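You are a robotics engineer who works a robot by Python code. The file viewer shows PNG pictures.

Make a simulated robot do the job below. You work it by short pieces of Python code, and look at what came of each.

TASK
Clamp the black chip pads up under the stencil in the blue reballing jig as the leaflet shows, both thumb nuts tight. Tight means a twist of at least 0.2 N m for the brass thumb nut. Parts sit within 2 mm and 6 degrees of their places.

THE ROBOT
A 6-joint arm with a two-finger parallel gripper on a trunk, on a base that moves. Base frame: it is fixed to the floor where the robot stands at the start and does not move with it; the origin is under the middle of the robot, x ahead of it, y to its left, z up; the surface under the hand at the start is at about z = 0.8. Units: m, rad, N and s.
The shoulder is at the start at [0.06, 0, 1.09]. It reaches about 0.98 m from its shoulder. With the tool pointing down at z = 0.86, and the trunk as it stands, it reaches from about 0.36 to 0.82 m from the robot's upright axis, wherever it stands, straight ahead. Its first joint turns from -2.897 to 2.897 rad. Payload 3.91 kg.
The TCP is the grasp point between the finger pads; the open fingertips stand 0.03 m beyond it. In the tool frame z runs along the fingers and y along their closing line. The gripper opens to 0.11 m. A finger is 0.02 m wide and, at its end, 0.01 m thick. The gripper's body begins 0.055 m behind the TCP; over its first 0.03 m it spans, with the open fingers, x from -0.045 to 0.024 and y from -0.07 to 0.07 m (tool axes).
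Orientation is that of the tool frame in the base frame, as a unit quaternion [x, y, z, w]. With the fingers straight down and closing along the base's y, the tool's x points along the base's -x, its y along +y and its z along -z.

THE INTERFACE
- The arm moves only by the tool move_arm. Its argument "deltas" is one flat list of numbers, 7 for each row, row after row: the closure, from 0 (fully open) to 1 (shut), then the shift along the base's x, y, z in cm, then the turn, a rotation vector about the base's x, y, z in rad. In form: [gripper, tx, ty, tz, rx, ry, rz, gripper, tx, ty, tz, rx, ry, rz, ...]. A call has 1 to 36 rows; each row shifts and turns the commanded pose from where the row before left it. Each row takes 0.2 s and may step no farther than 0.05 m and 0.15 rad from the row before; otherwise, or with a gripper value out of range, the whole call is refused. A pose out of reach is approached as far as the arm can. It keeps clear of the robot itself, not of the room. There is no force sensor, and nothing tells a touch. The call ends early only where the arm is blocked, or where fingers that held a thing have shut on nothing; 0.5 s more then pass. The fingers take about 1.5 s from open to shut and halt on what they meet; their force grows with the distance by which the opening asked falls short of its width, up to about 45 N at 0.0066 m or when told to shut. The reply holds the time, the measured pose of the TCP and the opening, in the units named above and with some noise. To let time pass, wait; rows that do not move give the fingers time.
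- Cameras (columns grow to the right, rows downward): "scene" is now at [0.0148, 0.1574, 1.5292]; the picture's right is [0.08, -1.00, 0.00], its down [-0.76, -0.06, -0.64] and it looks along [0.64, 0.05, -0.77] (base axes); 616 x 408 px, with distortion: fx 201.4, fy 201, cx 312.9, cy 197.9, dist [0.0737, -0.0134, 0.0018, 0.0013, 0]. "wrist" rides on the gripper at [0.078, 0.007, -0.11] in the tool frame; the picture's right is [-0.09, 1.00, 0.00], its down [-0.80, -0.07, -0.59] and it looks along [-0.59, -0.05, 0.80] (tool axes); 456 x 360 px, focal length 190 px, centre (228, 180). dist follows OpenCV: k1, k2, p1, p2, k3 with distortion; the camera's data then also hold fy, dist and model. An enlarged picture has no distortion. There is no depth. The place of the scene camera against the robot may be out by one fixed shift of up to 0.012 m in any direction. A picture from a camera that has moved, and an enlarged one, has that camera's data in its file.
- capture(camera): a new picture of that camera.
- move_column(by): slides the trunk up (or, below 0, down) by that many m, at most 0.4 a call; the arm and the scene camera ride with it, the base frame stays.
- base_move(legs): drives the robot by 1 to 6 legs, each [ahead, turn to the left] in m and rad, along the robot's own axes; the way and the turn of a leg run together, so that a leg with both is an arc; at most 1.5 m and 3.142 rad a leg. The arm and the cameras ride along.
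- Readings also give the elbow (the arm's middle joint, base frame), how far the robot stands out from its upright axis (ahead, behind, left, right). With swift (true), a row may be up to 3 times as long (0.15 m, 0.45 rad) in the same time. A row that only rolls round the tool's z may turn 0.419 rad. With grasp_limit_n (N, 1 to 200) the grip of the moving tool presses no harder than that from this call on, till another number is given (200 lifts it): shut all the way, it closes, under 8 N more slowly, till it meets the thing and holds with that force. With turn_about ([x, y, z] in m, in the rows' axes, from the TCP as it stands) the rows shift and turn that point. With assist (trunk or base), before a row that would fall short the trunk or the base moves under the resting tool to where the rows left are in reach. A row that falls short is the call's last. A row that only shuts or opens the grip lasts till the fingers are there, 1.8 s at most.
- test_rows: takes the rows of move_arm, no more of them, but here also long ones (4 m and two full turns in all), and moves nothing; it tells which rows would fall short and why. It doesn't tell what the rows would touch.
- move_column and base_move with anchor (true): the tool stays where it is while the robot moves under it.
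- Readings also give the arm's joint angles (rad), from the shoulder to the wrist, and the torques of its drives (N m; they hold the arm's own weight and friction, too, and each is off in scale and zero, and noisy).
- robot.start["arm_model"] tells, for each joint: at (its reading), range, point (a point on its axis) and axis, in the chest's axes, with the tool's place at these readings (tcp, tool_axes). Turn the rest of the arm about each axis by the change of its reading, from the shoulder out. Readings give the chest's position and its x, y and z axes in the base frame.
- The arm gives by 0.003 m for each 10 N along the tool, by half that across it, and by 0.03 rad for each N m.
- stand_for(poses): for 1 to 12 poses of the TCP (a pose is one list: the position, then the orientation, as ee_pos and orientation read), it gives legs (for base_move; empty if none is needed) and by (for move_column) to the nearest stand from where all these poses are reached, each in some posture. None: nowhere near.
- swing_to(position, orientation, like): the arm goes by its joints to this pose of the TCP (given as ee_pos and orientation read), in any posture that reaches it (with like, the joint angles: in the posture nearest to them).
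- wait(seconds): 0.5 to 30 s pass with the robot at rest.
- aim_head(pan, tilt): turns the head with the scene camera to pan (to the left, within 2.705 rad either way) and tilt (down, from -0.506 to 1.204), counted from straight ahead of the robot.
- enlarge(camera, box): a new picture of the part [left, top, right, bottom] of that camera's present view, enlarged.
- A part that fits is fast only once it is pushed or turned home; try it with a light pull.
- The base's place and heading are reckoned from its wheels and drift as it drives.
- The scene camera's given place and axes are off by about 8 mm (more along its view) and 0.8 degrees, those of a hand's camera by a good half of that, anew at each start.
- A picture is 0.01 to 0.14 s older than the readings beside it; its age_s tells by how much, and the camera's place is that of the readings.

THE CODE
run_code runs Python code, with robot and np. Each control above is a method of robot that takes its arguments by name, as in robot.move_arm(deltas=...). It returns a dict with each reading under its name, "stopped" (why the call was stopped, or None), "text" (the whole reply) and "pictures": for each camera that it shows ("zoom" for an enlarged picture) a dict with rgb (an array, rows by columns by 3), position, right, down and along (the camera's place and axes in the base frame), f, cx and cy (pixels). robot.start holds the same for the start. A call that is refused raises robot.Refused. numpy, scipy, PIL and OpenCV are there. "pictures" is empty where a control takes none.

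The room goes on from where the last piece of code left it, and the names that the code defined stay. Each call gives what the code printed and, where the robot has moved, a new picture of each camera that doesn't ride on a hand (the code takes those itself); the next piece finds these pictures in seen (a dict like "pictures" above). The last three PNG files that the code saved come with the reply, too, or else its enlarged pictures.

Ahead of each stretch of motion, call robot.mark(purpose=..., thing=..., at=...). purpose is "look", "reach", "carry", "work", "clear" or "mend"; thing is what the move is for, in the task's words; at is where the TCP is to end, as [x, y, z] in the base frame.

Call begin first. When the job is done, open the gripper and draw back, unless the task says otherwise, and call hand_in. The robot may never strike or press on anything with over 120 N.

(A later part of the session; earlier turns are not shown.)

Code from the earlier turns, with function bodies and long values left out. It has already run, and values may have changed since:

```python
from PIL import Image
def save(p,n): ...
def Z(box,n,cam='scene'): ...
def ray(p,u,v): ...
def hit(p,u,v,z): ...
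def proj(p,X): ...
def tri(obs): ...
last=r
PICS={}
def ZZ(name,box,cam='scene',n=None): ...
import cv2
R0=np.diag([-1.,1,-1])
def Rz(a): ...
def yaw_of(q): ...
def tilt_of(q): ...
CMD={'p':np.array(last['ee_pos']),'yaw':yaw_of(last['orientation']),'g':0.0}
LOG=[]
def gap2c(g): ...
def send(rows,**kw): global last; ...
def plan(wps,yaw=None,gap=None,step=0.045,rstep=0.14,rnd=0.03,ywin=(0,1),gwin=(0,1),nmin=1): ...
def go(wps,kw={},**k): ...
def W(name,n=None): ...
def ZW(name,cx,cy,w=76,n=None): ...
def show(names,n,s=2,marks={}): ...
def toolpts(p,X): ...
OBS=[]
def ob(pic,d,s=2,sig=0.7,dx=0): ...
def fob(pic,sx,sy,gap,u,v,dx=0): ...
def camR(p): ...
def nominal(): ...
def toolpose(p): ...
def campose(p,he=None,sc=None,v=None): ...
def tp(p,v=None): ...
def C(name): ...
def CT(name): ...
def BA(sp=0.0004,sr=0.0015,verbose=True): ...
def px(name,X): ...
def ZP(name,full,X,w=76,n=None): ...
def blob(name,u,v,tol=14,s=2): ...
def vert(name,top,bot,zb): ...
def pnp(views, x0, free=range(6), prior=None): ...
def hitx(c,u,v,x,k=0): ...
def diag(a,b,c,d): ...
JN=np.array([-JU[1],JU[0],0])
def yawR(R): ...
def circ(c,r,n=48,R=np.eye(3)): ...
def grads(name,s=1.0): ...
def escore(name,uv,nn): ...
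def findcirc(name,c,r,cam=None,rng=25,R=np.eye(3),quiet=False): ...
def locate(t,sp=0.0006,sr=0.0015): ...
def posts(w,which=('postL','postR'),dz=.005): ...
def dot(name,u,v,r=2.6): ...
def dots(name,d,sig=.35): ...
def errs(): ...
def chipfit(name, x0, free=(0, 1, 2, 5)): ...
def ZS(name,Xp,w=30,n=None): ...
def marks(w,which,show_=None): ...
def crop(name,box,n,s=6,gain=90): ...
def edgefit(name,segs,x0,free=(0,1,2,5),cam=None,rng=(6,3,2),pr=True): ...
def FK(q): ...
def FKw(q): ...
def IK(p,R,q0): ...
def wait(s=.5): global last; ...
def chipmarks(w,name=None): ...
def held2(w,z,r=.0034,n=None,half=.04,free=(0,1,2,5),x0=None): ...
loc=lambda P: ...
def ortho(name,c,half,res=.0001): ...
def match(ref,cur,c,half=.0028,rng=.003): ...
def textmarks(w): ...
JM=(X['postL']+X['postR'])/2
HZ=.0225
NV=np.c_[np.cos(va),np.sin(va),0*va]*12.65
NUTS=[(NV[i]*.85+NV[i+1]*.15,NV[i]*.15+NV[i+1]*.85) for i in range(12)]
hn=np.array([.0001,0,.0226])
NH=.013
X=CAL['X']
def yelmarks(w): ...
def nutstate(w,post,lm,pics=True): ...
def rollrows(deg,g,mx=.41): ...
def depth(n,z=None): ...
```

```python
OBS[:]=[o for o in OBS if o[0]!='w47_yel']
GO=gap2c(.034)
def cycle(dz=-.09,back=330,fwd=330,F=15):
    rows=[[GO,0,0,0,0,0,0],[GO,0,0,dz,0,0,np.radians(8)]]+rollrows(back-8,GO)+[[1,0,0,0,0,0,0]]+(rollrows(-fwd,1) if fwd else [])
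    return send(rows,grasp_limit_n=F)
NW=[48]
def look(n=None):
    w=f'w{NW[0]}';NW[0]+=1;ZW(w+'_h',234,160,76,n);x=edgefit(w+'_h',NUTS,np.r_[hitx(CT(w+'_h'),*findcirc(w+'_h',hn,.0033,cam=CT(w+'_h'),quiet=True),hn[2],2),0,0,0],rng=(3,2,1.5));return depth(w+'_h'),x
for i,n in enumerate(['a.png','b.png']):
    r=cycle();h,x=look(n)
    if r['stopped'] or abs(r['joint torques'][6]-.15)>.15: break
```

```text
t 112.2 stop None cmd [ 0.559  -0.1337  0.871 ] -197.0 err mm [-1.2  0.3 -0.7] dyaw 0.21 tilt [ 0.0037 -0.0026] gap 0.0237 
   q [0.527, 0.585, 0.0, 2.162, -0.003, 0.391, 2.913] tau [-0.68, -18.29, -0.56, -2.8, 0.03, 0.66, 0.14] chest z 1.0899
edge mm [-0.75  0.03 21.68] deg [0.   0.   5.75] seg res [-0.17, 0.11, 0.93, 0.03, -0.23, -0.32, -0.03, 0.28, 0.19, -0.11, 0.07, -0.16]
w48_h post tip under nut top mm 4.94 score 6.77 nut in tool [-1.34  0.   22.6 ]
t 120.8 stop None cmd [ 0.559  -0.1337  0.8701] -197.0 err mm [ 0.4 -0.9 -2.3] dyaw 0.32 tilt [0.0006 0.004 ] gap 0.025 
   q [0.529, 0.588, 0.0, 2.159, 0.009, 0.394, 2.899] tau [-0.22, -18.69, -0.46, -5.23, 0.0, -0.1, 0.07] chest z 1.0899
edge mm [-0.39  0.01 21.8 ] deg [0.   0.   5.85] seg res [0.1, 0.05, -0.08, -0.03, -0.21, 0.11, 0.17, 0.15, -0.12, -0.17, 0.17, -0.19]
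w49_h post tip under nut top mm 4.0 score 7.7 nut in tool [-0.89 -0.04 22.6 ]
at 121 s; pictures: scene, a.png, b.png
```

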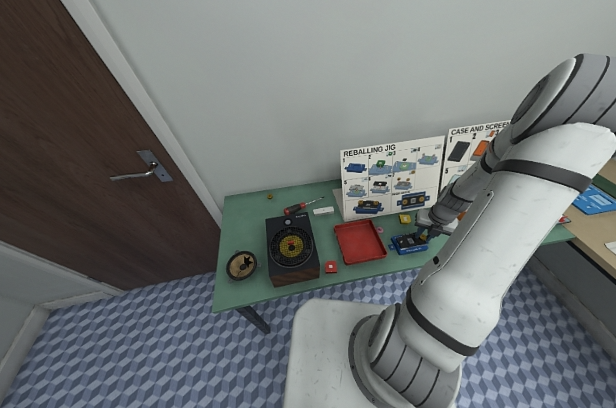

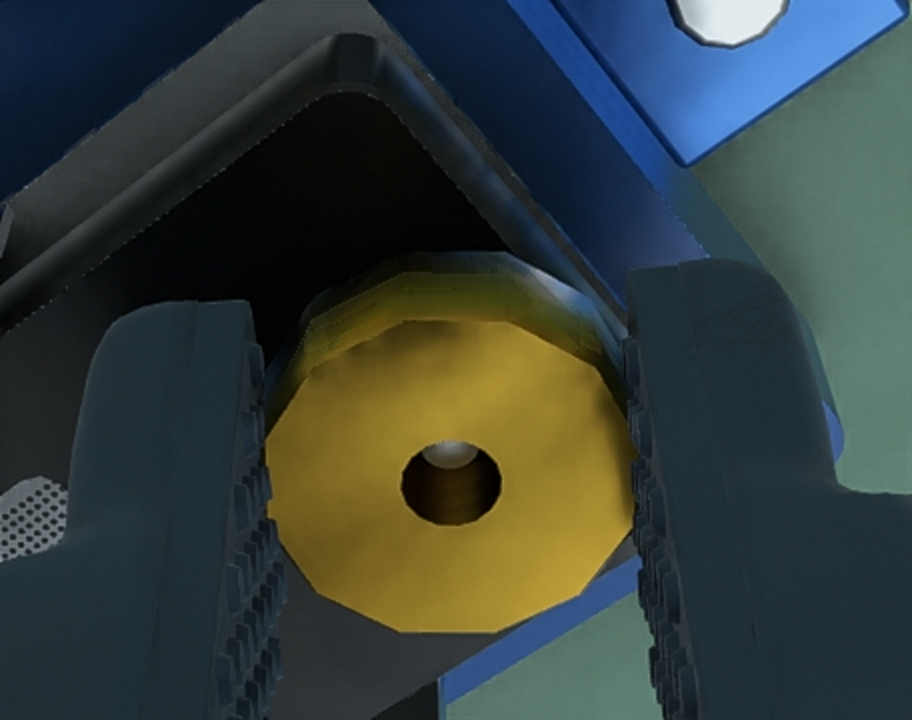

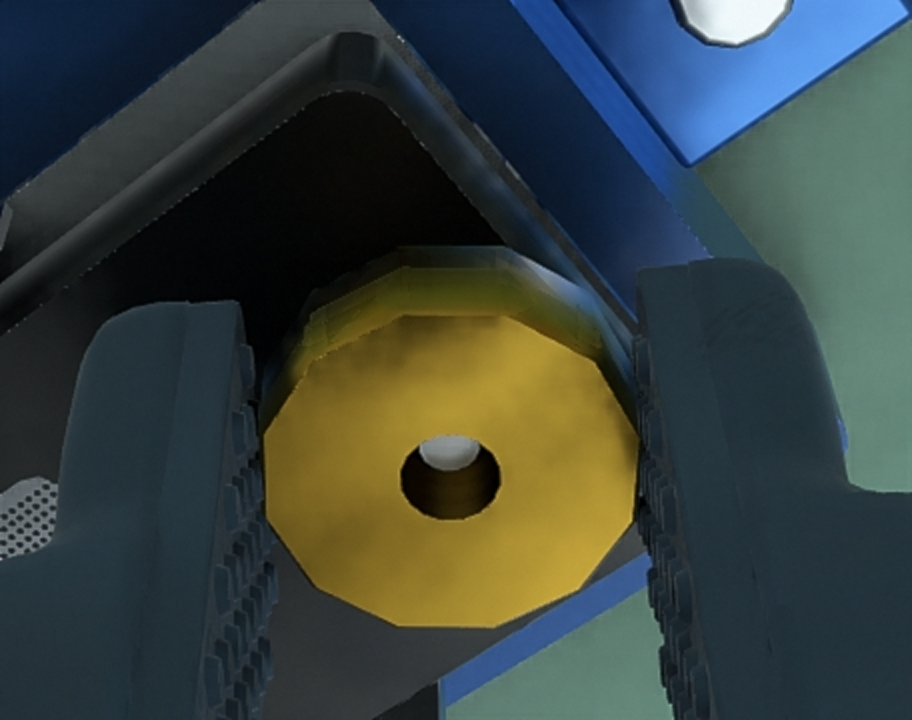

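```python
T0=np.mean([L['r']['joint torques'][6] for L in LOG]);print('zero',T0,np.std([L['r']['joint torques'][6] for L in LOG]))
r=cycle(dz=-.06,fwd=250);h,x=look()
for i in range(2):
    if r['stopped'] or abs(r['joint torques'][6]-T0)>.12: break
    r=send(rollrows(-40,1));h,x=look('a.png')
```

```text
zero 0.1476 0.039220402853616894
t 128.7 stop None cmd [ 0.559  -0.1337  0.8695] -117.0 err mm [ 0.3 -1.  -2.1] dyaw -0.07 tilt [-0.0024 -0.0038] gap 0.025 
   q [0.525, 0.588, 0.0, 2.159, -0.01, 0.393, 1.529] tau [-1.51, -18.15, -0.45, -3.57, 0.26, 0.34, 0.16] chest z 1.0899
edge mm [-0.05  0.02 22.08] deg [0.   0.   6.14] seg res [0.33, -0.13, -0.07, 0.0, 0.33, -0.08, 0.01, -0.08, -0.05, 0.16, 0.1, -1.62]
w50_h post tip under nut top mm 3.18 score 10.38 nut in tool [-0.35 -0.01 22.6 ]
t 129.7 stop None cmd [ 0.559  -0.1337  0.8695] -157.0 err mm [ 0.1 -0.8 -2.2] dyaw 0.07 tilt [-0.0016 -0.0024] gap 0.025 
   q [0.525, 0.588, 0.0, 2.161, -0.009, 0.391, 2.224] tau [-1.4, -17.93, -0.61, -3.92, 0.24, 0.44, 0.1] chest z 1.0899
edge mm [-0.04  0.03 22.03] deg [0.   0.   6.34] seg res [-0.05, -0.01, -0.06, 0.09, -0.05, 0.03, -0.18, 0.09, -0.01, -0.1, 0.14, 0.17]
w51_h post tip under nut top mm 3.08 score 10.21 nut in tool [-0.36  0.   22.6 ]
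t 131.0 stop None cmd [ 0.559  -0.1337  0.8695] -197.0 err mm [0.3 0.5 0. ] dyaw 0.32 tilt [-0.0045 -0.0034] gap 0.025 
   q [0.525, 0.59, 0.0, 2.159, -0.009, 0.396, 2.918] tau [-0.6, -20.51, -0.58, -5.3, -0.02, 0.04, 0.15] chest z 1.0898
edge mm [-0.13  0.02 22.16] deg [0.   0.   6.12] seg res [-0.04, -0.03, 0.01, 0.11, 0.03, 0.02, -0.08, -0.01, -0.14, -0.06, 0.33, -0.16]
w52_h post tip under nut top mm 3.04 score 8.36 nut in tool [-0.39 -0.02 22.6 ]
at 131 s; pictures: scene, a.png
```

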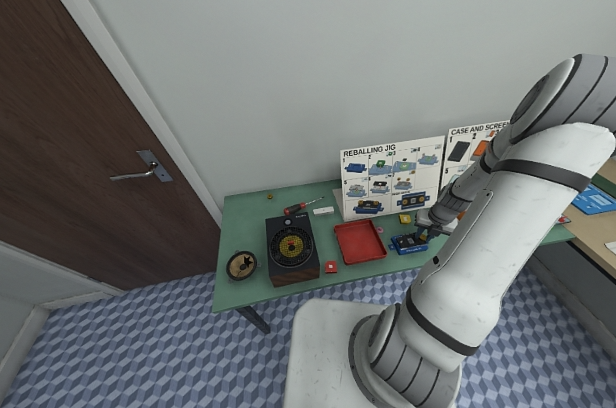

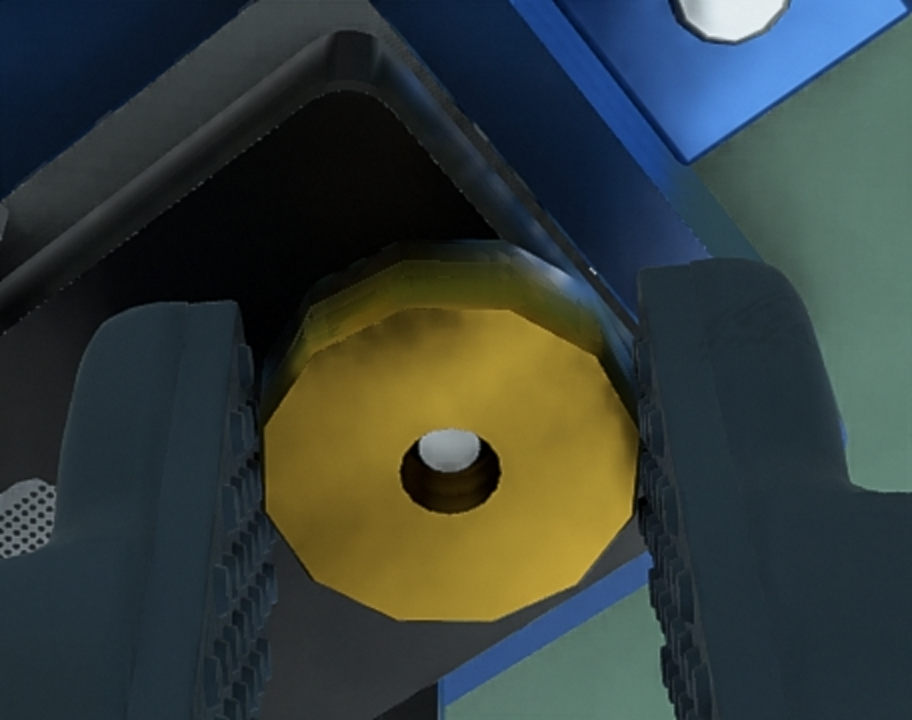

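```python
r=cycle(dz=-.07,back=270,fwd=40,F=20);h,x=look('a.png');x0=x.copy()
for i in range(6):
    if r['stopped'] or abs(r['joint torques'][6]-T0)>.1 or abs(x[5]-x0[5])>.04: break
    r=send(rollrows(-30,1));h,x=look('a.png')
```

```text
t 136.5 stop None cmd [ 0.559  -0.1337  0.8688] 33.0 err mm [ 0.7 -0.3  0. ] dyaw 0.13 tilt [0.0013 0.0025] gap 0.0249 
   q [0.529, 0.586, 0.0, 2.159, 0.007, 0.394, -1.108] tau [0.51, -16.54, -0.37, -3.04, -0.04, 0.41, 0.19] chest z 1.0899
edge mm [ 0.1   0.   22.97] deg [0.   0.   6.57] seg res [-1.0, -0.1, 0.2, 0.2, -0.08, 0.01, -0.39, 0.29, 0.08, -0.03, -0.01, 0.32]
w53_h post tip under nut top mm 2.98 score 7.63 nut in tool [ 0.44  0.02 22.6 ]
t 137.4 stop None cmd [ 0.559  -0.1337  0.8688] 3.0 err mm [ 0.8 -0.4  0. ] dyaw 0.21 tilt [-0.002  -0.0001] gap 0.0249 
   q [0.527, 0.588, 0.0, 2.159, 0.0, 0.396, -0.581] tau [0.18, -16.68, -0.53, -3.29, -0.1, 0.56, 0.15] chest z 1.0899
edge mm [ 0.19  0.05 22.9 ] deg [0.   0.   6.36] seg res [0.04, 0.48, 0.47, -1.05, -0.2, -0.08, 0.3, 0.34, -0.04, -0.02, 0.34, -1.77]
w54_h post tip under nut top mm 2.82 score 7.75 nut in tool [ 0.44  0.03 22.6 ]
t 138.3 stop None cmd [ 0.559  -0.1337  0.8688] -27.0 err mm [ 0.6 -0.5 -0.1] dyaw 0.18 tilt [ 0.0019 -0.0005] gap 0.0249 
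   q [0.527, 0.586, 0.0, 2.161, 0.002, 0.391, -0.059] tau [-0.3, -17.64, -0.68, -2.56, 0.23, 0.86, 0.13] chest z 1.0898
edge mm [-0.05  0.   23.34] deg [0.   0.   6.87] seg res [0.31, 0.34, -0.04, -1.42, 0.26, 0.48, 0.21, -1.51, -0.24, 0.12, 0.48, -1.16]
w55_h post tip under nut top mm 2.78 score 8.14 nut in tool [ 0.41  0.01 22.6 ]
t 139.2 stop None cmd [ 0.559  -0.1337  0.8688] -57.0 err mm [-0.7  0.6 -0.4] dyaw 0.54 tilt [0.0019 0.0035] gap 0.0251 
   q [0.529, 0.586, 0.0, 2.161, 0.012, 0.393, 0.447] tau [0.62, -17.08, -0.54, -4.82, 0.1, -0.07, 0.23] chest z 1.0899
edge mm [-1.11  0.05 22.92] deg [ 0.    0.   -1.55] seg res [-1.55, 0.26, 0.23, -0.04, -0.02, 0.19, -0.31, -0.2, -0.02, 0.7, 0.99, -1.54]
w56_h post tip under nut top mm 2.68 score 7.8 nut in tool [-0.96  0.08 22.6 ]
at 139 s; pictures: scene, a.png
```

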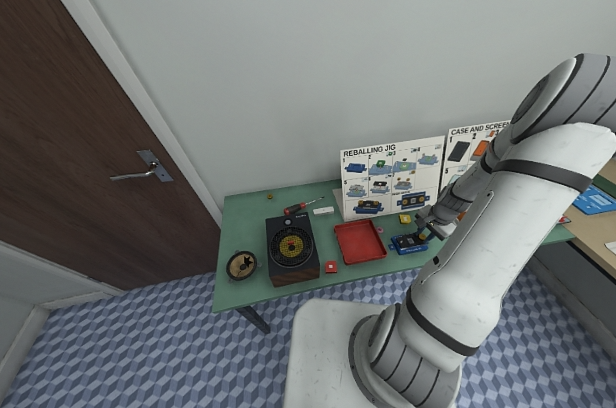

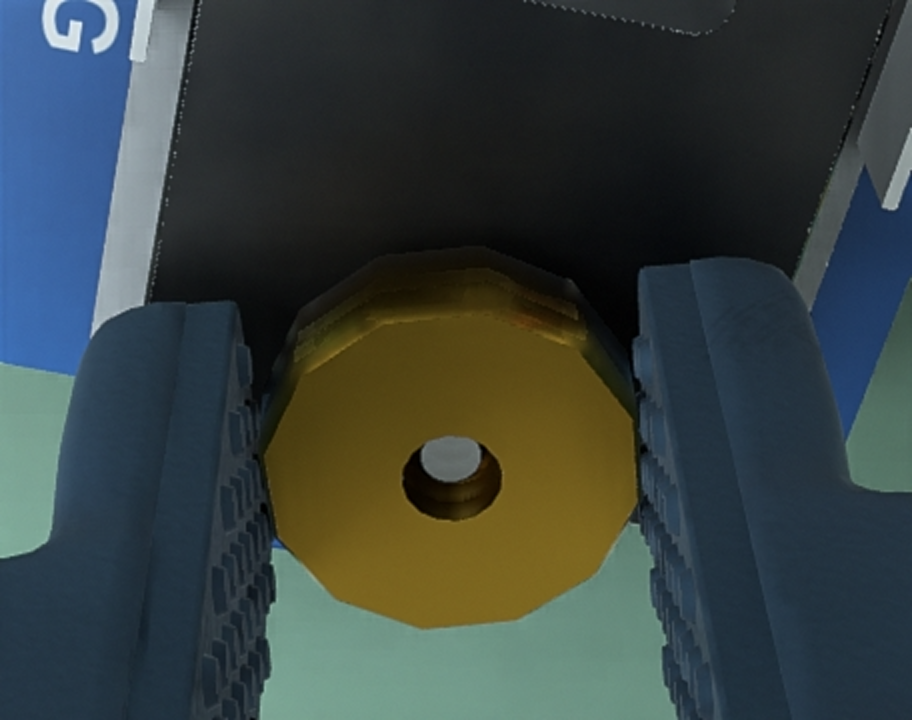

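```python
r=send([[1,0,0,0,0,0,0],[1,0,0,0,0,0,-np.radians(5)]],grasp_limit_n=45);h,x=look('a.png');print('twist',round(r['joint torques'][6]-T0,2),'nut angle',round(np.degrees(yaw_of(r['orientation'])-x[5]),1))
for i in range(2):
    if r['stopped'] or r['joint torques'][6]-T0>.38: break
    r=send([[1,0,0,0,0,0,-np.radians(5)]]);h,x=look('a.png');print('twist',round(r['joint torques'][6]-T0,2),'nut angle',round(np.degrees(yaw_of(r['orientation'])-x[5]),1))
```

```text
t 139.9 stop None cmd [ 0.559  -0.1337  0.8688] -62.0 err mm [-0.6  0.6 -0.4] dyaw 0.41 tilt [0.002  0.0034] gap 0.0246 
   q [0.529, 0.586, 0.0, 2.162, 0.01, 0.393, 0.538] tau [-0.23, -18.61, -0.58, -4.79, 0.19, -0.06, 0.27] chest z 1.0898
edge mm [-0.98  0.02 22.83] deg [ 0.    0.   -2.53] seg res [-1.64, 0.39, 0.43, -0.23, 0.04, 0.04, -0.35, -0.18, 0.01, 0.8, 0.92, -1.61]
w57_h post tip under nut top mm 2.72 score 8.31 nut in tool [-0.89  0.05 22.6 ]
twist 0.12 nut angle -59.1
t 140.4 stop None cmd [ 0.559  -0.1337  0.8688] -67.0 err mm [-0.4  0.5 -0.4] dyaw 0.57 tilt [0.0016 0.0061] gap 0.0246 
   q [0.531, 0.586, 0.0, 2.161, 0.016, 0.396, 0.618] tau [1.23, -18.43, -0.63, -5.49, 0.12, -0.17, 0.4] chest z 1.0899
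edge mm [-0.93 -0.01 22.96] deg [ 0.    0.   -2.87] seg res [0.28, 0.12, 0.3, -0.87, 0.09, 0.03, 0.2, -0.6, -0.1, 0.6, 0.43, -1.43]
w58_h post tip under nut top mm 2.66 score 8.72 nut in tool [-0.7   0.04 22.6 ]
twist 0.25 nut angle -63.6
t 140.9 stop None cmd [ 0.559  -0.1337  0.8688] -72.0 err mm [-0.3  0.5 -0.3] dyaw 0.3 tilt [-0.0012 -0.0016] gap 0.0245 
   q [0.527, 0.586, 0.0, 2.161, 0.002, 0.393, 0.724] tau [0.17, -18.35, -0.78, -4.99, 0.2, 0.04, 0.35] chest z 1.0899
edge mm [-0.84 -0.   23.15] deg [ 0.    0.   -7.64] seg res [0.42, 0.09, 0.24, -1.15, 0.09, 0.29, 0.16, -0.3, 0.12, 0.2, 0.23, -1.46]
w59_h post tip under nut top mm 2.64 score 9.49 nut in tool [-0.48  0.01 22.6 ]
twist 0.2 nut angle -64.1
at 141 s; pictures: scene, a.png
```

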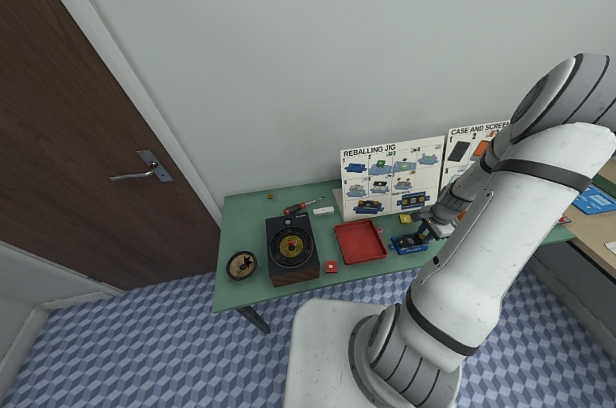

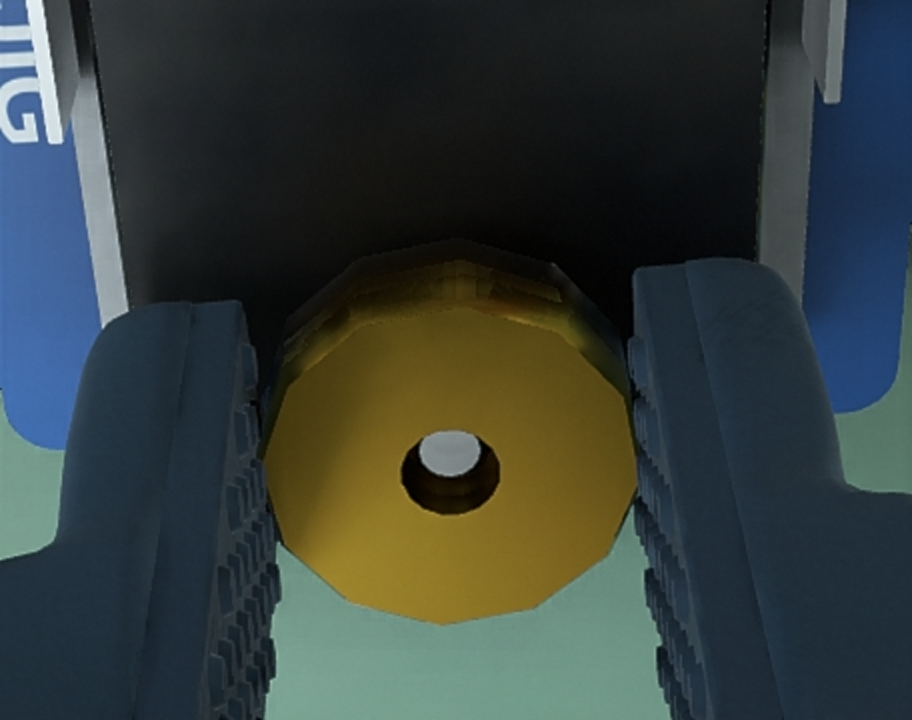

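```python
def nutang(n,z=.0226):
    c=CT(n);top=hitx(c,*findcirc(n,np.array([0,0,z]),.0033,cam=c,quiet=True),z,2);best=[]
    A=np.arange(-15,15,.2)
    for a in A:
        sb=0
        for k in(1,1.01,1.02):
            V=(NV*1e-3*k)@Rz(np.radians(a)).T;s=np.linspace(.08,.92,9)[:,None,None];M=(V[:-1]*(1-s)+V[1:]*s).reshape(-1,3);T=np.broadcast_to(V[1:]-V[:-1],(9,12,3)).reshape(-1,3)
            m=M[:,0]<-.002;U=proj(c,top+M[m]);tg=proj(c,top+M[m]+T[m]*.01)-U;nn=np.c_[tg[:,1],-tg[:,0]];nn/=np.linalg.norm(nn,axis=1)[:,None];sb=max(sb,escore(n,U,nn))
        best.append(sb)
    a=A[int(np.argmax(best))];y=np.degrees(yaw_of(PICS[n]['q']));print(n,'hand',round(y,1),'nut in hand',round(a,1),'nut mod 30',round((y-a)%30,1),'score',round(max(best),2),'pos',np.round(top*1e3,1));return a
for i in range(52,60): nutang(f'w{i}_h')
show(['w56_h','w57_h','w58_h','w59_h'],'a.png',s=1)
```

```text
w52_h hand 163.3 nut in hand 5.2 nut mod 30 8.1 score 6.07 pos [-0.4 -0.  22.6]
w53_h hand 33.1 nut in hand 6.4 nut mod 30 26.7 score 6.37 pos [ 0.4  0.  22.6]
w54_h hand 3.2 nut in hand 6.4 nut mod 30 26.8 score 5.45 pos [ 0.4  0.  22.6]
w55_h hand -26.8 nut in hand 6.2 nut mod 30 27.0 score 4.78 pos [ 0.4  0.  22.6]
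w56_h hand -56.5 nut in hand -1.4 nut mod 30 4.9 score 5.16 pos [-1.   0.1 22.6]
w57_h hand -61.6 nut in hand -1.6 nut mod 30 0.0 score 5.18 pos [-0.9  0.1 22.6]
w58_h hand -66.4 nut in hand -3.6 nut mod 30 27.2 score 5.06 pos [-0.7  0.  22.6]
w59_h hand -71.7 nut in hand -8.4 nut mod 30 26.7 score 4.87 pos [-0.5  0.  22.6]
at 141 s; pictures: a.png
```

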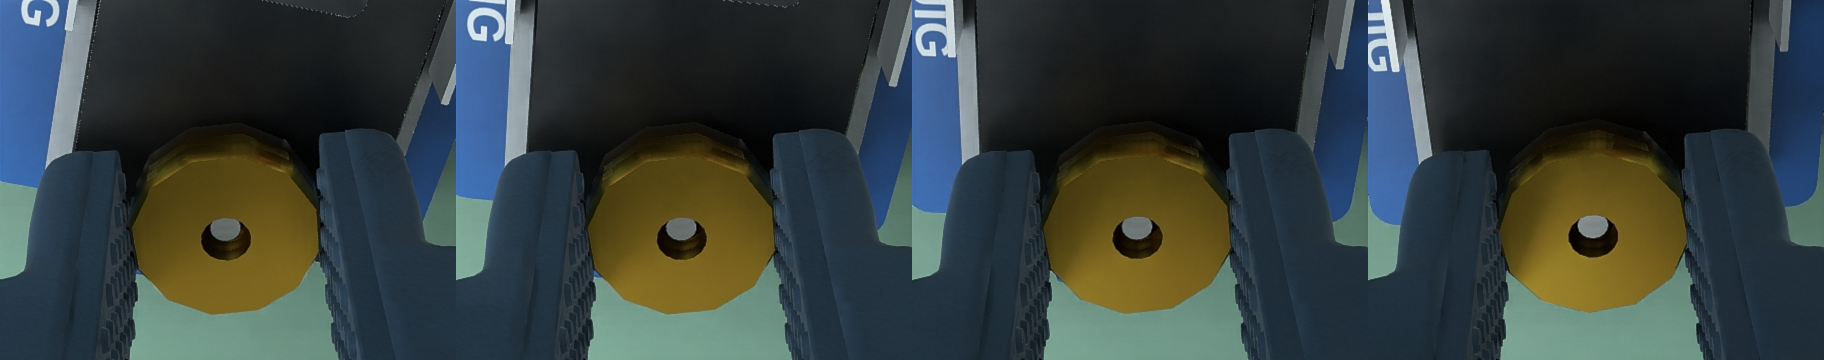

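```python
def look2(n='a.png'):
    w=f'w{NW[0]}';NW[0]+=1;ZW(w+'_h',234,160,76,n);a=nutang(w+'_h');print('   twist',round(last['joint torques'][6]-T0,2),'gap',last['finger_gap']);return a
r=send([[1,0,0,0,0,0,0],[1,0,0,0,0,0,-np.radians(5)],[1,0,0,0,0,0,-np.radians(5)]],grasp_limit_n=200);look2()
```

```text
t 142.2 stop None cmd [ 0.559  -0.1337  0.8688] -82.0 err mm [ 0.4 -0.4  0.9] dyaw 0.11 tilt [0. 0.] gap 0.0236 
   q [0.527, 0.586, 0.0, 2.159, 0.0, 0.394, 0.906] tau [-0.48, -17.4, -0.69, -4.16, 0.12, 0.17, -0.08] chest z 1.0899
w60_h hand -81.9 nut in hand 12.2 nut mod 30 25.9 score 4.64 pos [-0.1  0.  22.6]
   twist -0.23 gap 0.0236
at 142 s; pictures: scene, a.png
```

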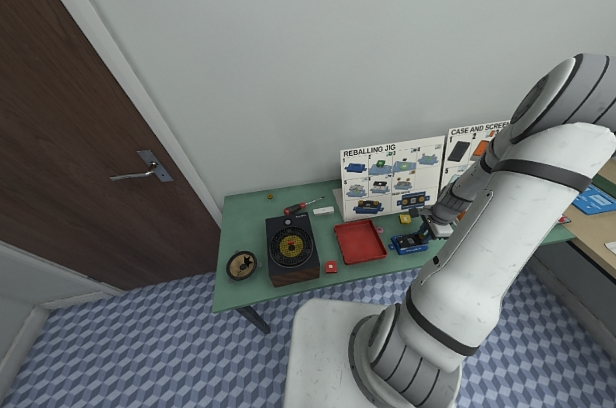

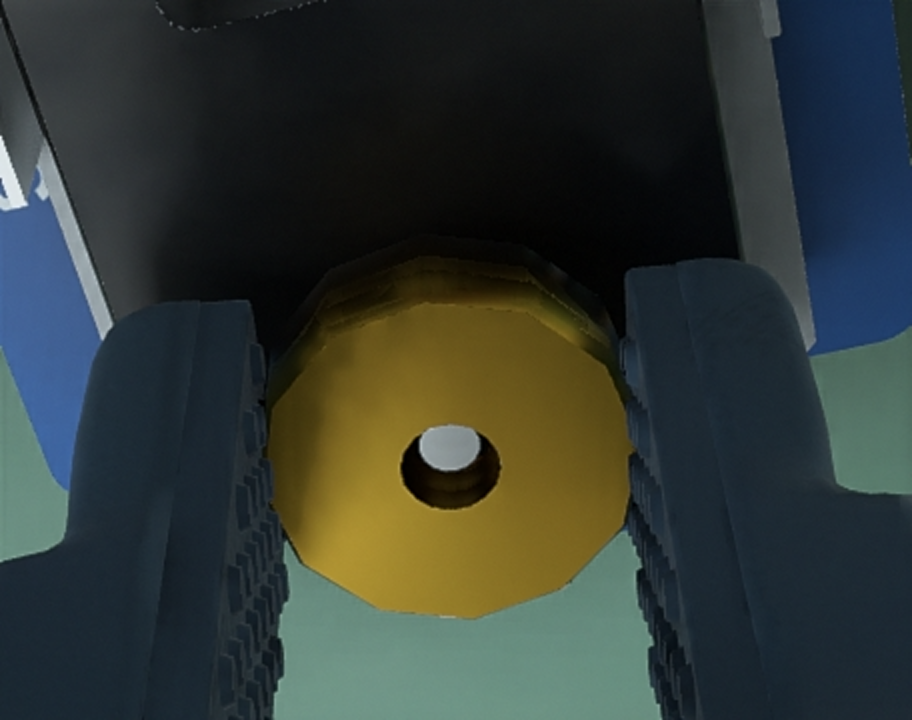

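```python
r=send([[1,0,0,0,0,0,-np.radians(5)]]*2);look2()
for i in range(3):
    if r['stopped'] or r['joint torques'][6]-T0>.37: break
    r=send([[1,0,0,0,0,0,-np.radians(4)]]);look2()
```

```text
t 143.3 stop None cmd [ 0.559  -0.1337  0.8688] -92.0 err mm [ 0.4 -0.3  0.7] dyaw 0.62 tilt [0. 0.] gap 0.023 
   q [0.527, 0.588, 0.0, 2.159, -0.002, 0.394, 1.073] tau [-0.16, -16.95, -0.59, -4.36, 0.25, 0.11, 0.34] chest z 1.0899
w61_h hand -91.4 nut in hand 11.2 nut mod 30 17.4 score 4.42 pos [-0.1  0.  22.6]
   twist 0.19 gap 0.023
t 143.8 stop None cmd [ 0.559  -0.1337  0.8688] -96.0 err mm [ 0.5 -0.3  0.7] dyaw 1.06 tilt [0. 0.] gap 0.023 
   q [0.527, 0.588, 0.0, 2.159, -0.003, 0.394, 1.134] tau [0.0, -17.42, -0.57, -4.59, 0.62, 0.25, 0.57] chest z 1.0899
w62_h hand -94.9 nut in hand 6.0 nut mod 30 19.1 score 4.48 pos [-0.1  0.  22.6]
   twist 0.42 gap 0.023
at 144 s; pictures: scene, a.png
```

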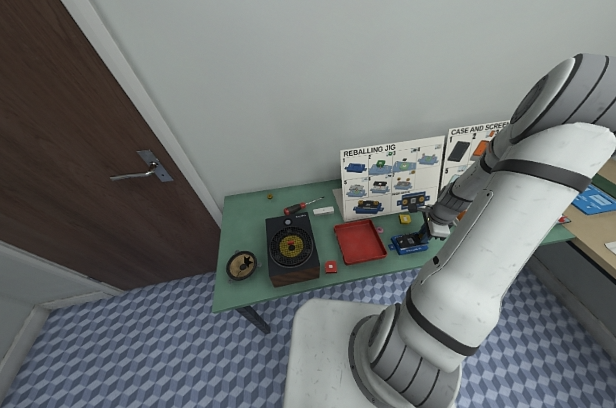

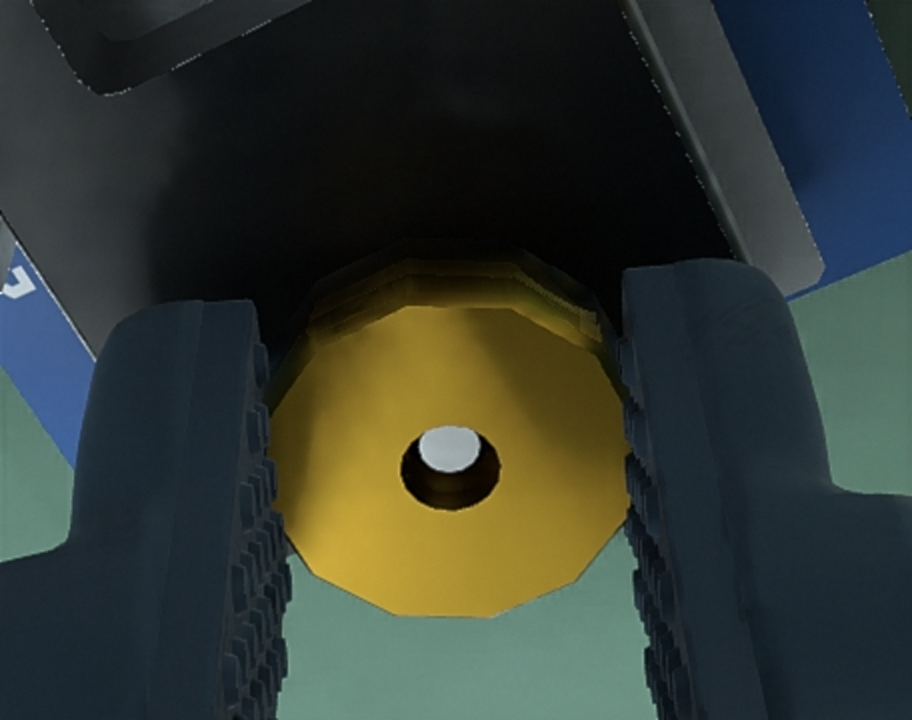

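```python
robot.mark(purpose='clear',thing='brass thumb nut',at=list(CMD['p']+[0,0,.05]))
r=send([[gap2c(.038),0,0,0,0,0,0]]);look2(None)
p=ZS('s_wrist',CMD['p']+[0,0,.13],120)
im=cv2.resize(p['rgb'],None,fx=2,fy=2,interpolation=cv2.INTER_CUBIC)
for z in(.13,.205):
    for rr,col in((.045,(255,0,0)),(.06,(255,255,0))): cv2.polylines(im,[np.int32(proj(C('s_wrist'),circ(CMD['p']+[0,0,z],rr))*2)],True,col,1)
Image.fromarray(im).save('a.png')
Image.fromarray(cv2.resize(PICS['w30']['rgb'][130:260,330:456],None,fx=6,fy=6,interpolation=cv2.INTER_CUBIC)).save('b.png')
im=cv2.resize(PICS['s35']['rgb'],None,fx=2,fy=2,interpolation=cv2.INTER_CUBIC)
for z in(.13,.205):
    for rr,col in((.045,(255,0,0)),(.06,(255,255,0))): cv2.polylines(im,[np.int32(proj(C('s35'),circ(PICS['w35']['cmd']+[0,0,z],rr))*2)],True,col,1)
Image.fromarray(im).save('c.png')
```

```text
t 144.6 stop None cmd [ 0.559  -0.1337  0.8688] -96.0 err mm [ 0.6 -0.3  0.5] dyaw 0.32 tilt [0. 0.] gap 0.0377 
   q [0.527, 0.588, 0.0, 2.159, -0.002, 0.394, 1.15] tau [-0.19, -17.46, -0.56, -4.18, 0.02, 0.04, 0.17] chest z 1.0899
w63_h hand -95.7 nut in hand 7.8 nut mod 30 16.5 score 4.73 pos [-0.3 -0.1 22.6]
   twist 0.02 gap 0.0377
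at 145 s; pictures: scene, a.png, b.png, c.png
```

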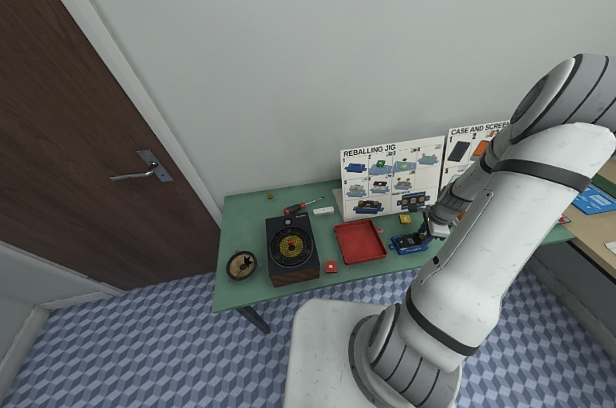

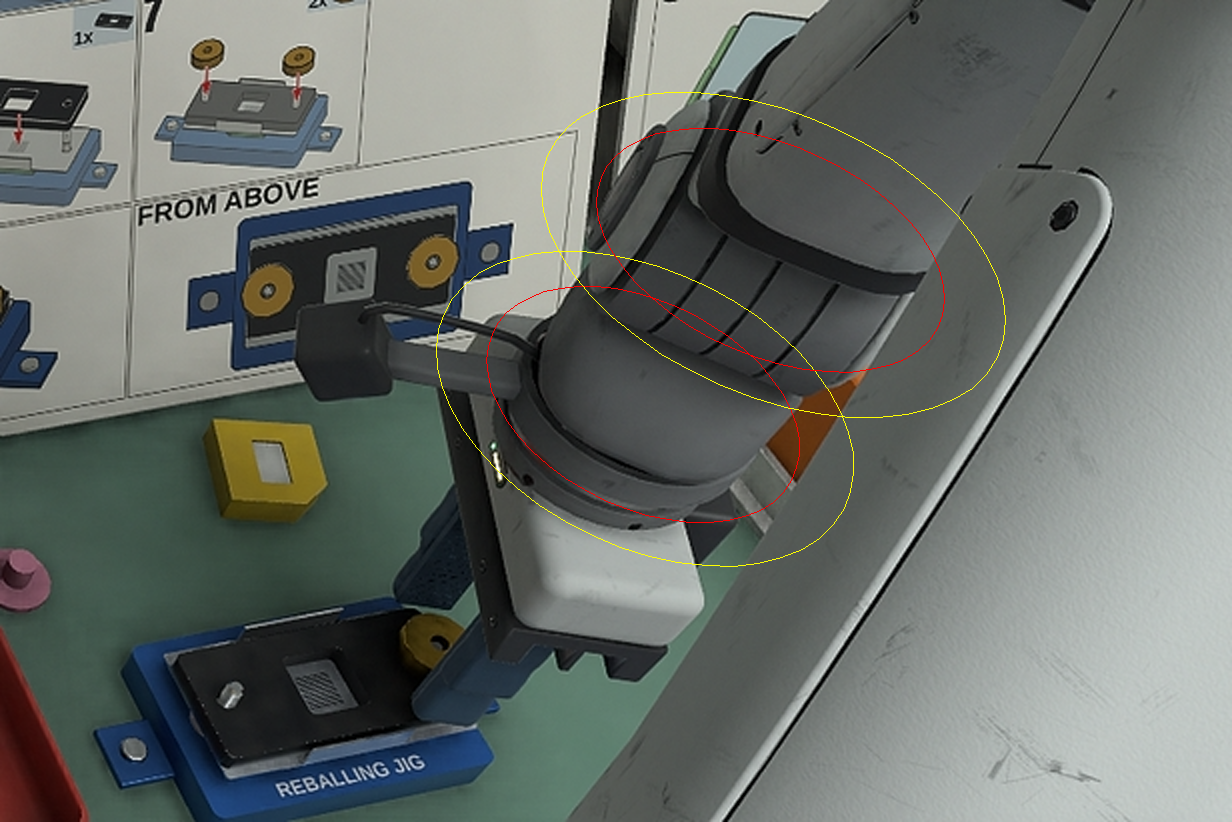

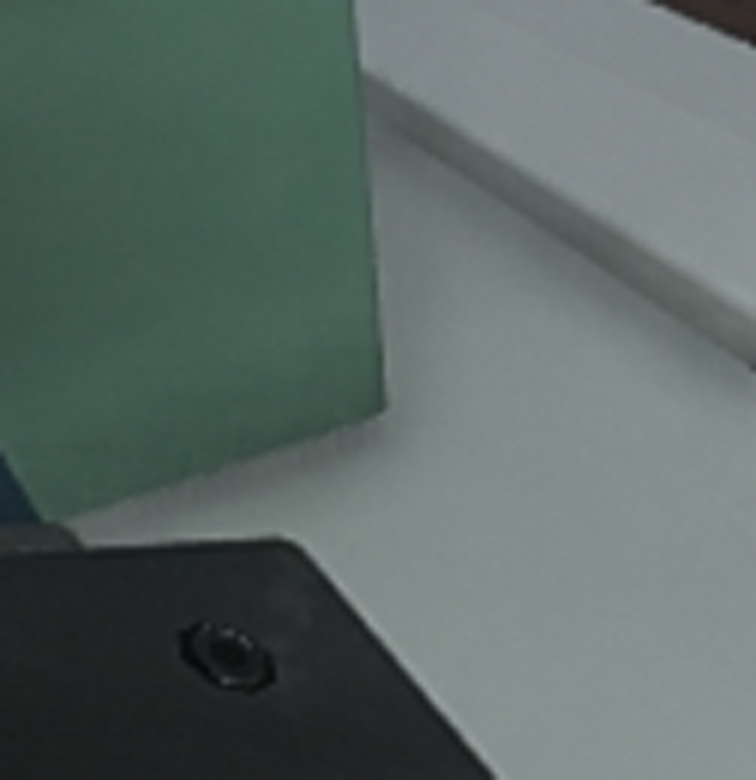

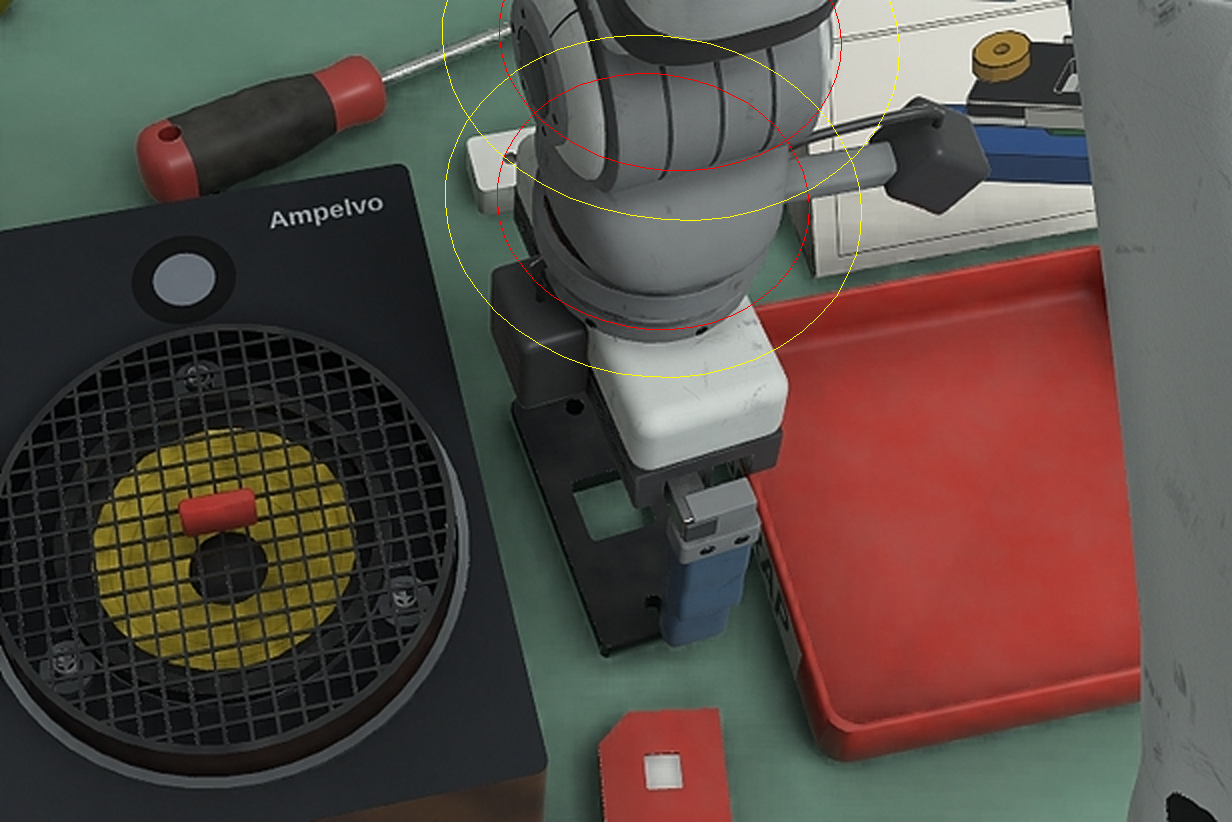

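```python
ZS('s_n1',X['nut1'],60,'b.png');uv=findcirc('s_n1',X['nut1'],.0033);print(hit(C('s_n1'),uv[0]/2,uv[1]/2,X['nut1'][2])-X['nut1'])
assert np.abs(hit(C('s_n1'),uv[0]/2,uv[1]/2,X['nut1'][2])-X['nut1']).max()<.004
s=X['nut1'].copy();tgt=s+[0,0,HZ+.02]-JN*.001
robot.mark(purpose='reach',thing='second brass thumb nut',at=list(s+[0,0,HZ]))
r=go([[CMD['p'][0],CMD['p'][1],.96],[.52,.2,1.02],[tgt[0]-.06,tgt[1]-.04,1.02],tgt-JN*.008+[0,0,.05],tgt],yaw=13.6,ywin=(.15,.7),rnd=.06)
W('w70','c.png');t,R=marks('w70',['nut1'],'a.png');d=s-(t+R@[0,0,HZ]);print(d*1e3,yawR(R))
```

```text
circ s_n1 [619.1 401.5] shift [ 0.3 -0. ] r 3.16 score 7.72
[ 0.     -0.0001  0.    ]
t 150.1 stop None cmd [0.738  0.4934 0.8547] 13.6 err mm [-0.6  0.7 -0.9] dyaw 0.18 tilt [-0.0025  0.0037] gap 0.0377 
   q [-0.639, 1.068, 0.0, 1.14, 0.003, 0.934, 0.4] tau [-0.31, -27.15, -0.52, -7.12, 0.03, 0.01, 0.18] chest z 1.0899
cam in tool (read) [ 0.0766  0.0081 -0.1098] [-0.5919 -0.053   0.8043] [-0.0882  0.9962  0.0007] (cmd) [ 0.0769  0.0082 -0.109 ] [-0.5908 -0.0478  0.8054] [-0.0851  0.9964 -0.0034]
circ w70_nut1 [454.2 366.7] shift [-0.7  3.3] r 3.27 score 7.05
locate 1 [-0.42  0.04 -0.23  0.    0.04 -0.  ] maxres 0.01
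[  1.0868  -1.4652 -18.6655] 13.735382687419744
at 150 s; pictures: scene, b.png, c.png, a.png
```

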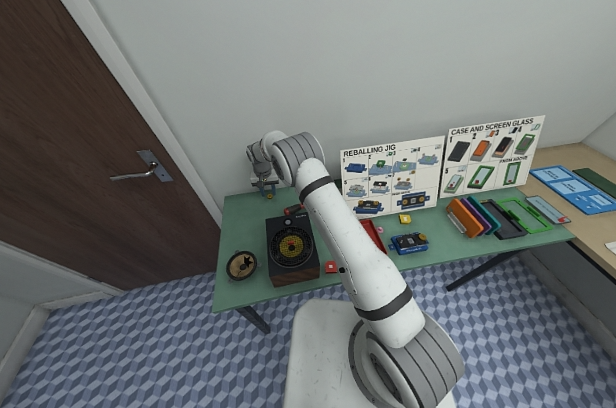

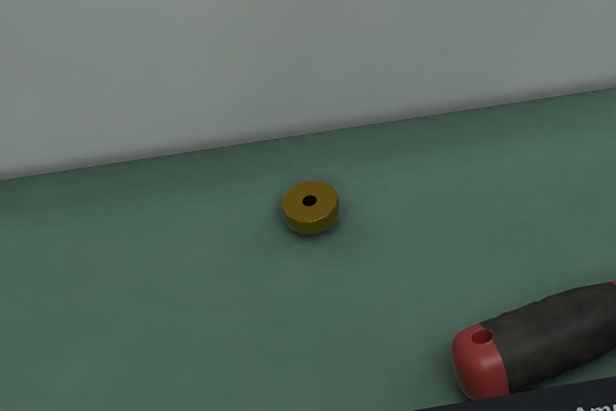

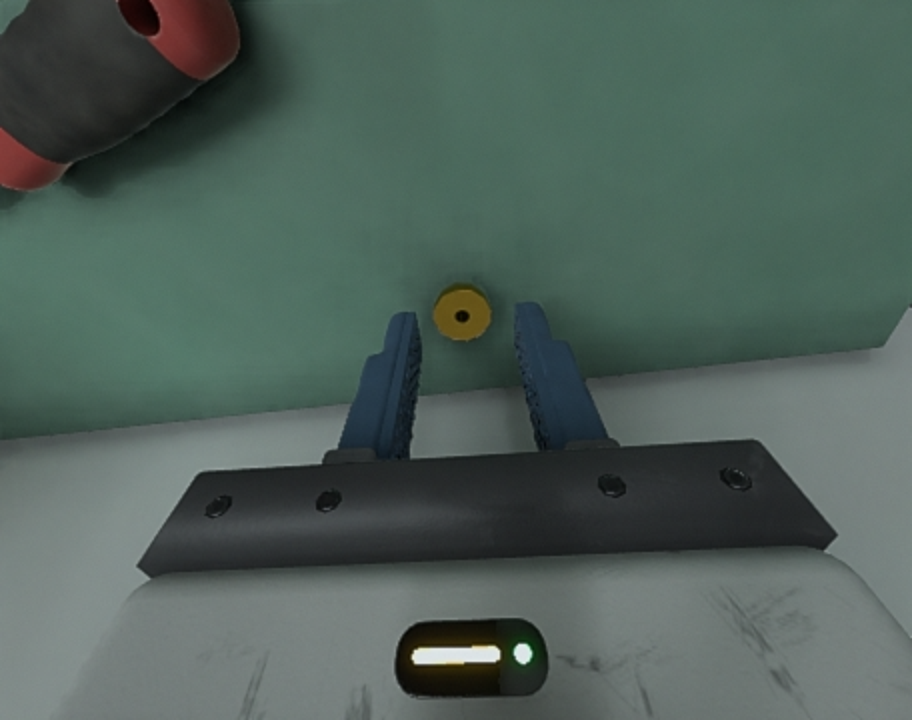

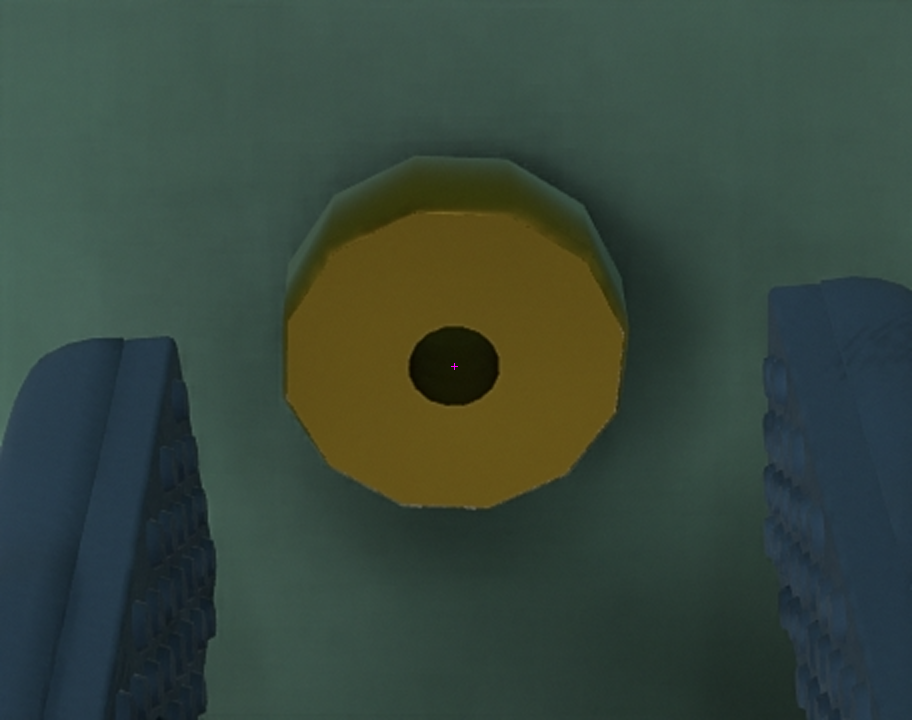

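```python
x=edgefit('w70_nut1',NUTS,np.r_[R.T@(s-t),0,0,np.radians(7.5)],rng=(3,2,1.5));d2=R@(x[:3]-[0,0,HZ]);print(d2*1e3);d=(d+d2)/2
assert np.abs(d[:2]).max()<.0025 and -.021<d[2]<-.017
r=send(np.vstack([plan([CMD['p']+d],step=.012),[1,0,0,0,0,0,0]]),grasp_limit_n=30)
W('w71');ZW('w71_h',234,160,76,'a.png');a=nutang('w71_h');t,R=tp(PICS['w71']);uv=findcirc('w71_h',np.array([0,0,HZ]),.0033,cam=CT('w71_h'));h1=R.T@(hit(C('w71_h'),uv[0]/2,uv[1]/2,X['nut1'][2])-t);print(h1*1e3)
x=edgefit('w71_h',NUTS,np.r_[h1,0,0,np.radians(a)],rng=(2,1.5));ZS('s71',JM,44,'b.png')
```

```text
edge mm [-0.47 -1.8  40.76] deg [0.   0.   7.99] seg res [0.21, 0.62, 0.11, -0.2, -0.11, -0.14, 0.16, 1.06, -0.94, 1.27, -0.11, -0.89]
[  0.8452  -1.5889 -18.2686]
t 152.2 stop None cmd [0.739  0.4919 0.8362] 13.6 err mm [-1.  -0.6  2.1] dyaw 0.07 tilt [-0.0025  0.0037] gap 0.0246 
   q [-0.635, 1.094, 0.0, 1.141, 0.005, 0.908, 0.396] tau [-0.34, -27.19, -0.56, -7.4, 0.04, 0.17, 0.14] chest z 1.0898
cam in tool (read) [ 0.0782  0.0081 -0.1066] [-0.5915 -0.0523  0.8046] [-0.0873  0.9962  0.0006] (cmd) [ 0.0791  0.0072 -0.1089] [-0.5903 -0.0483  0.8057] [-0.0861  0.9963 -0.0035]
w71_h hand 13.7 nut in hand 8.0 nut mod 30 5.7 score 5.05 pos [-0.   0.  22.6]
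circ w71_h [450.4 467.3] shift [ 0.2 -0.4] r 3.27 score 7.26
[-0.1016  0.0241 22.7458]
edge mm [-0.01  0.03 22.69] deg [0. 0. 8.] seg res [-1.39, 0.76, 0.67, -0.24, -0.07, -0.48, -0.26, 0.21, 0.65, 0.7, -0.78, -1.08]
at 152 s; pictures: scene, a.png, b.png
```

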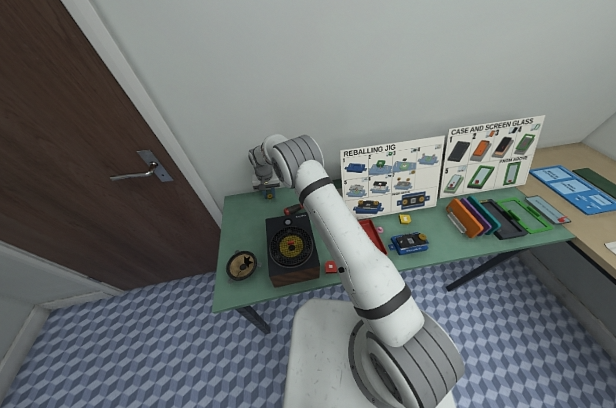

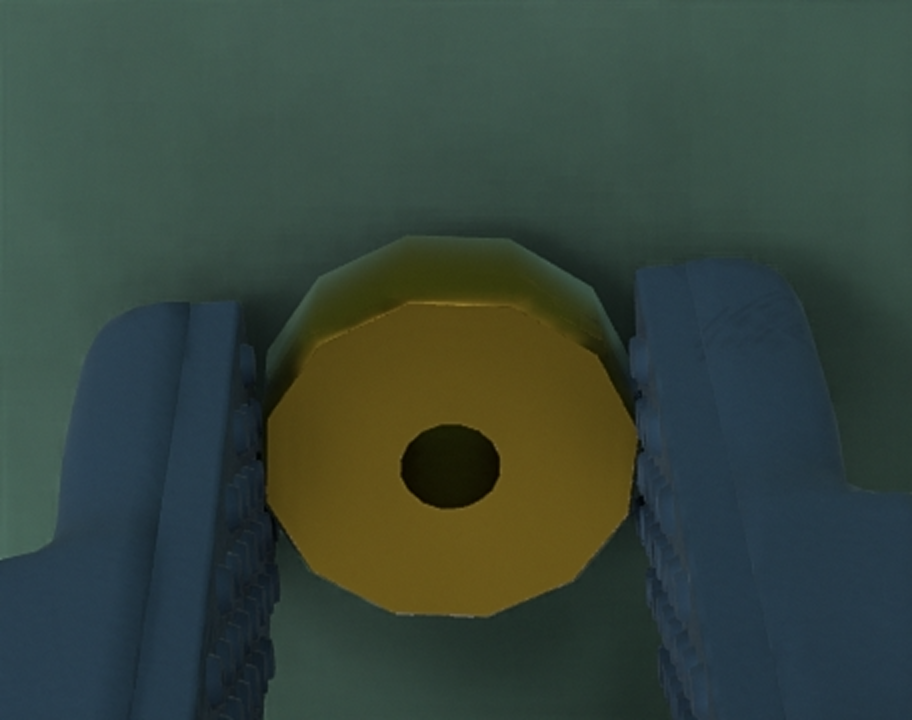

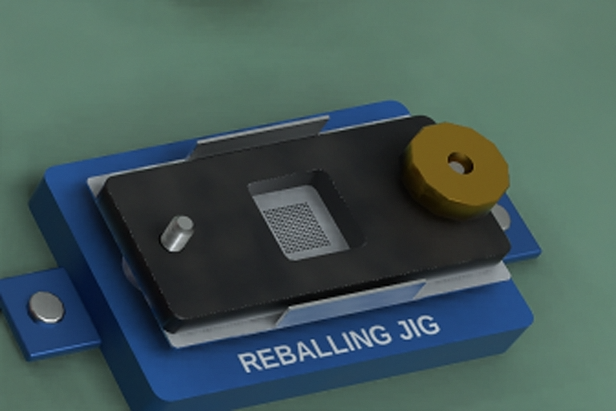

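```python
hn=np.array([0,0,.0227]);PSI=141.5;Rc=Rz(np.radians(PSI))@R0;OFF=np.array([-.0002,.0002,-.0003])
tgt=X['postL']+[0,0,.0032]-Rc@(hn+[0,0,NH])-OFF;p0=CMD['p'].copy()
rows=plan([p0-JN*.008+[0,0,.07],[p0[0]-.06,p0[1]-.04,1.02],[.52,.2,1.02],[tgt[0],tgt[1],.95],tgt],yaw=PSI,ywin=(.3,.92),rnd=.06,step=.042)
print(len(rows),robot.test_rows(deltas=[float(x) for x in rows.ravel()])['text'])
robot.mark(purpose='carry',thing='second brass thumb nut',at=list(tgt-[0,0,.009]))
r=send(rows)
W('w72','c.png');ZW('w72_h',234,160,76,'a.png');nutang('w72_h');t,R=marks('w72',['postR','ped'],'b.png');d=X['postL']-(t+R@(hn+[0,0,NH]));print(d*1e3,R[:,2],yawR(R))
```

```text
25 every row is in reach
t 157.8 stop None cmd [ 0.537  -0.0567  0.8821] 141.5 err mm [-1.6 -0.   1.4] dyaw 0.43 tilt [-0.0032 -0.0031] gap 0.0246 
   q [0.377, 0.487, 0.0, 2.323, -0.009, 0.333, -2.843] tau [0.15, -15.3, -0.49, -3.69, 0.09, -0.01, 0.15] chest z 1.0899
cam in tool (read) [ 0.0789  0.006  -0.1088] [-0.5926 -0.0529  0.8038] [-0.0887  0.9961  0.0002] (cmd) [ 0.0778  0.0059 -0.1102] [-0.5934 -0.0448  0.8037] [-0.0812  0.9967 -0.0043]
w72_h hand 141.9 nut in hand 8.2 nut mod 30 13.7 score 5.18 pos [-0.   0.  22.6]
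circ w72_postR [462.  355.8] shift [ 3.2 -1.9] r 2.06 score 8.84
circ w72_ped [460.5 362.2] shift [2.2 1.2] r 5.5 score 4.62
locate 2 [ 0.2   0.39 -0.19 -0.53 -0.27 -2.12] maxres 0.19
[-0.3035 -0.5478 -3.5856] [-0.0034 -0.0026 -1.    ] 141.74070610907935
at 158 s; pictures: scene, c.png, a.png, b.png
```

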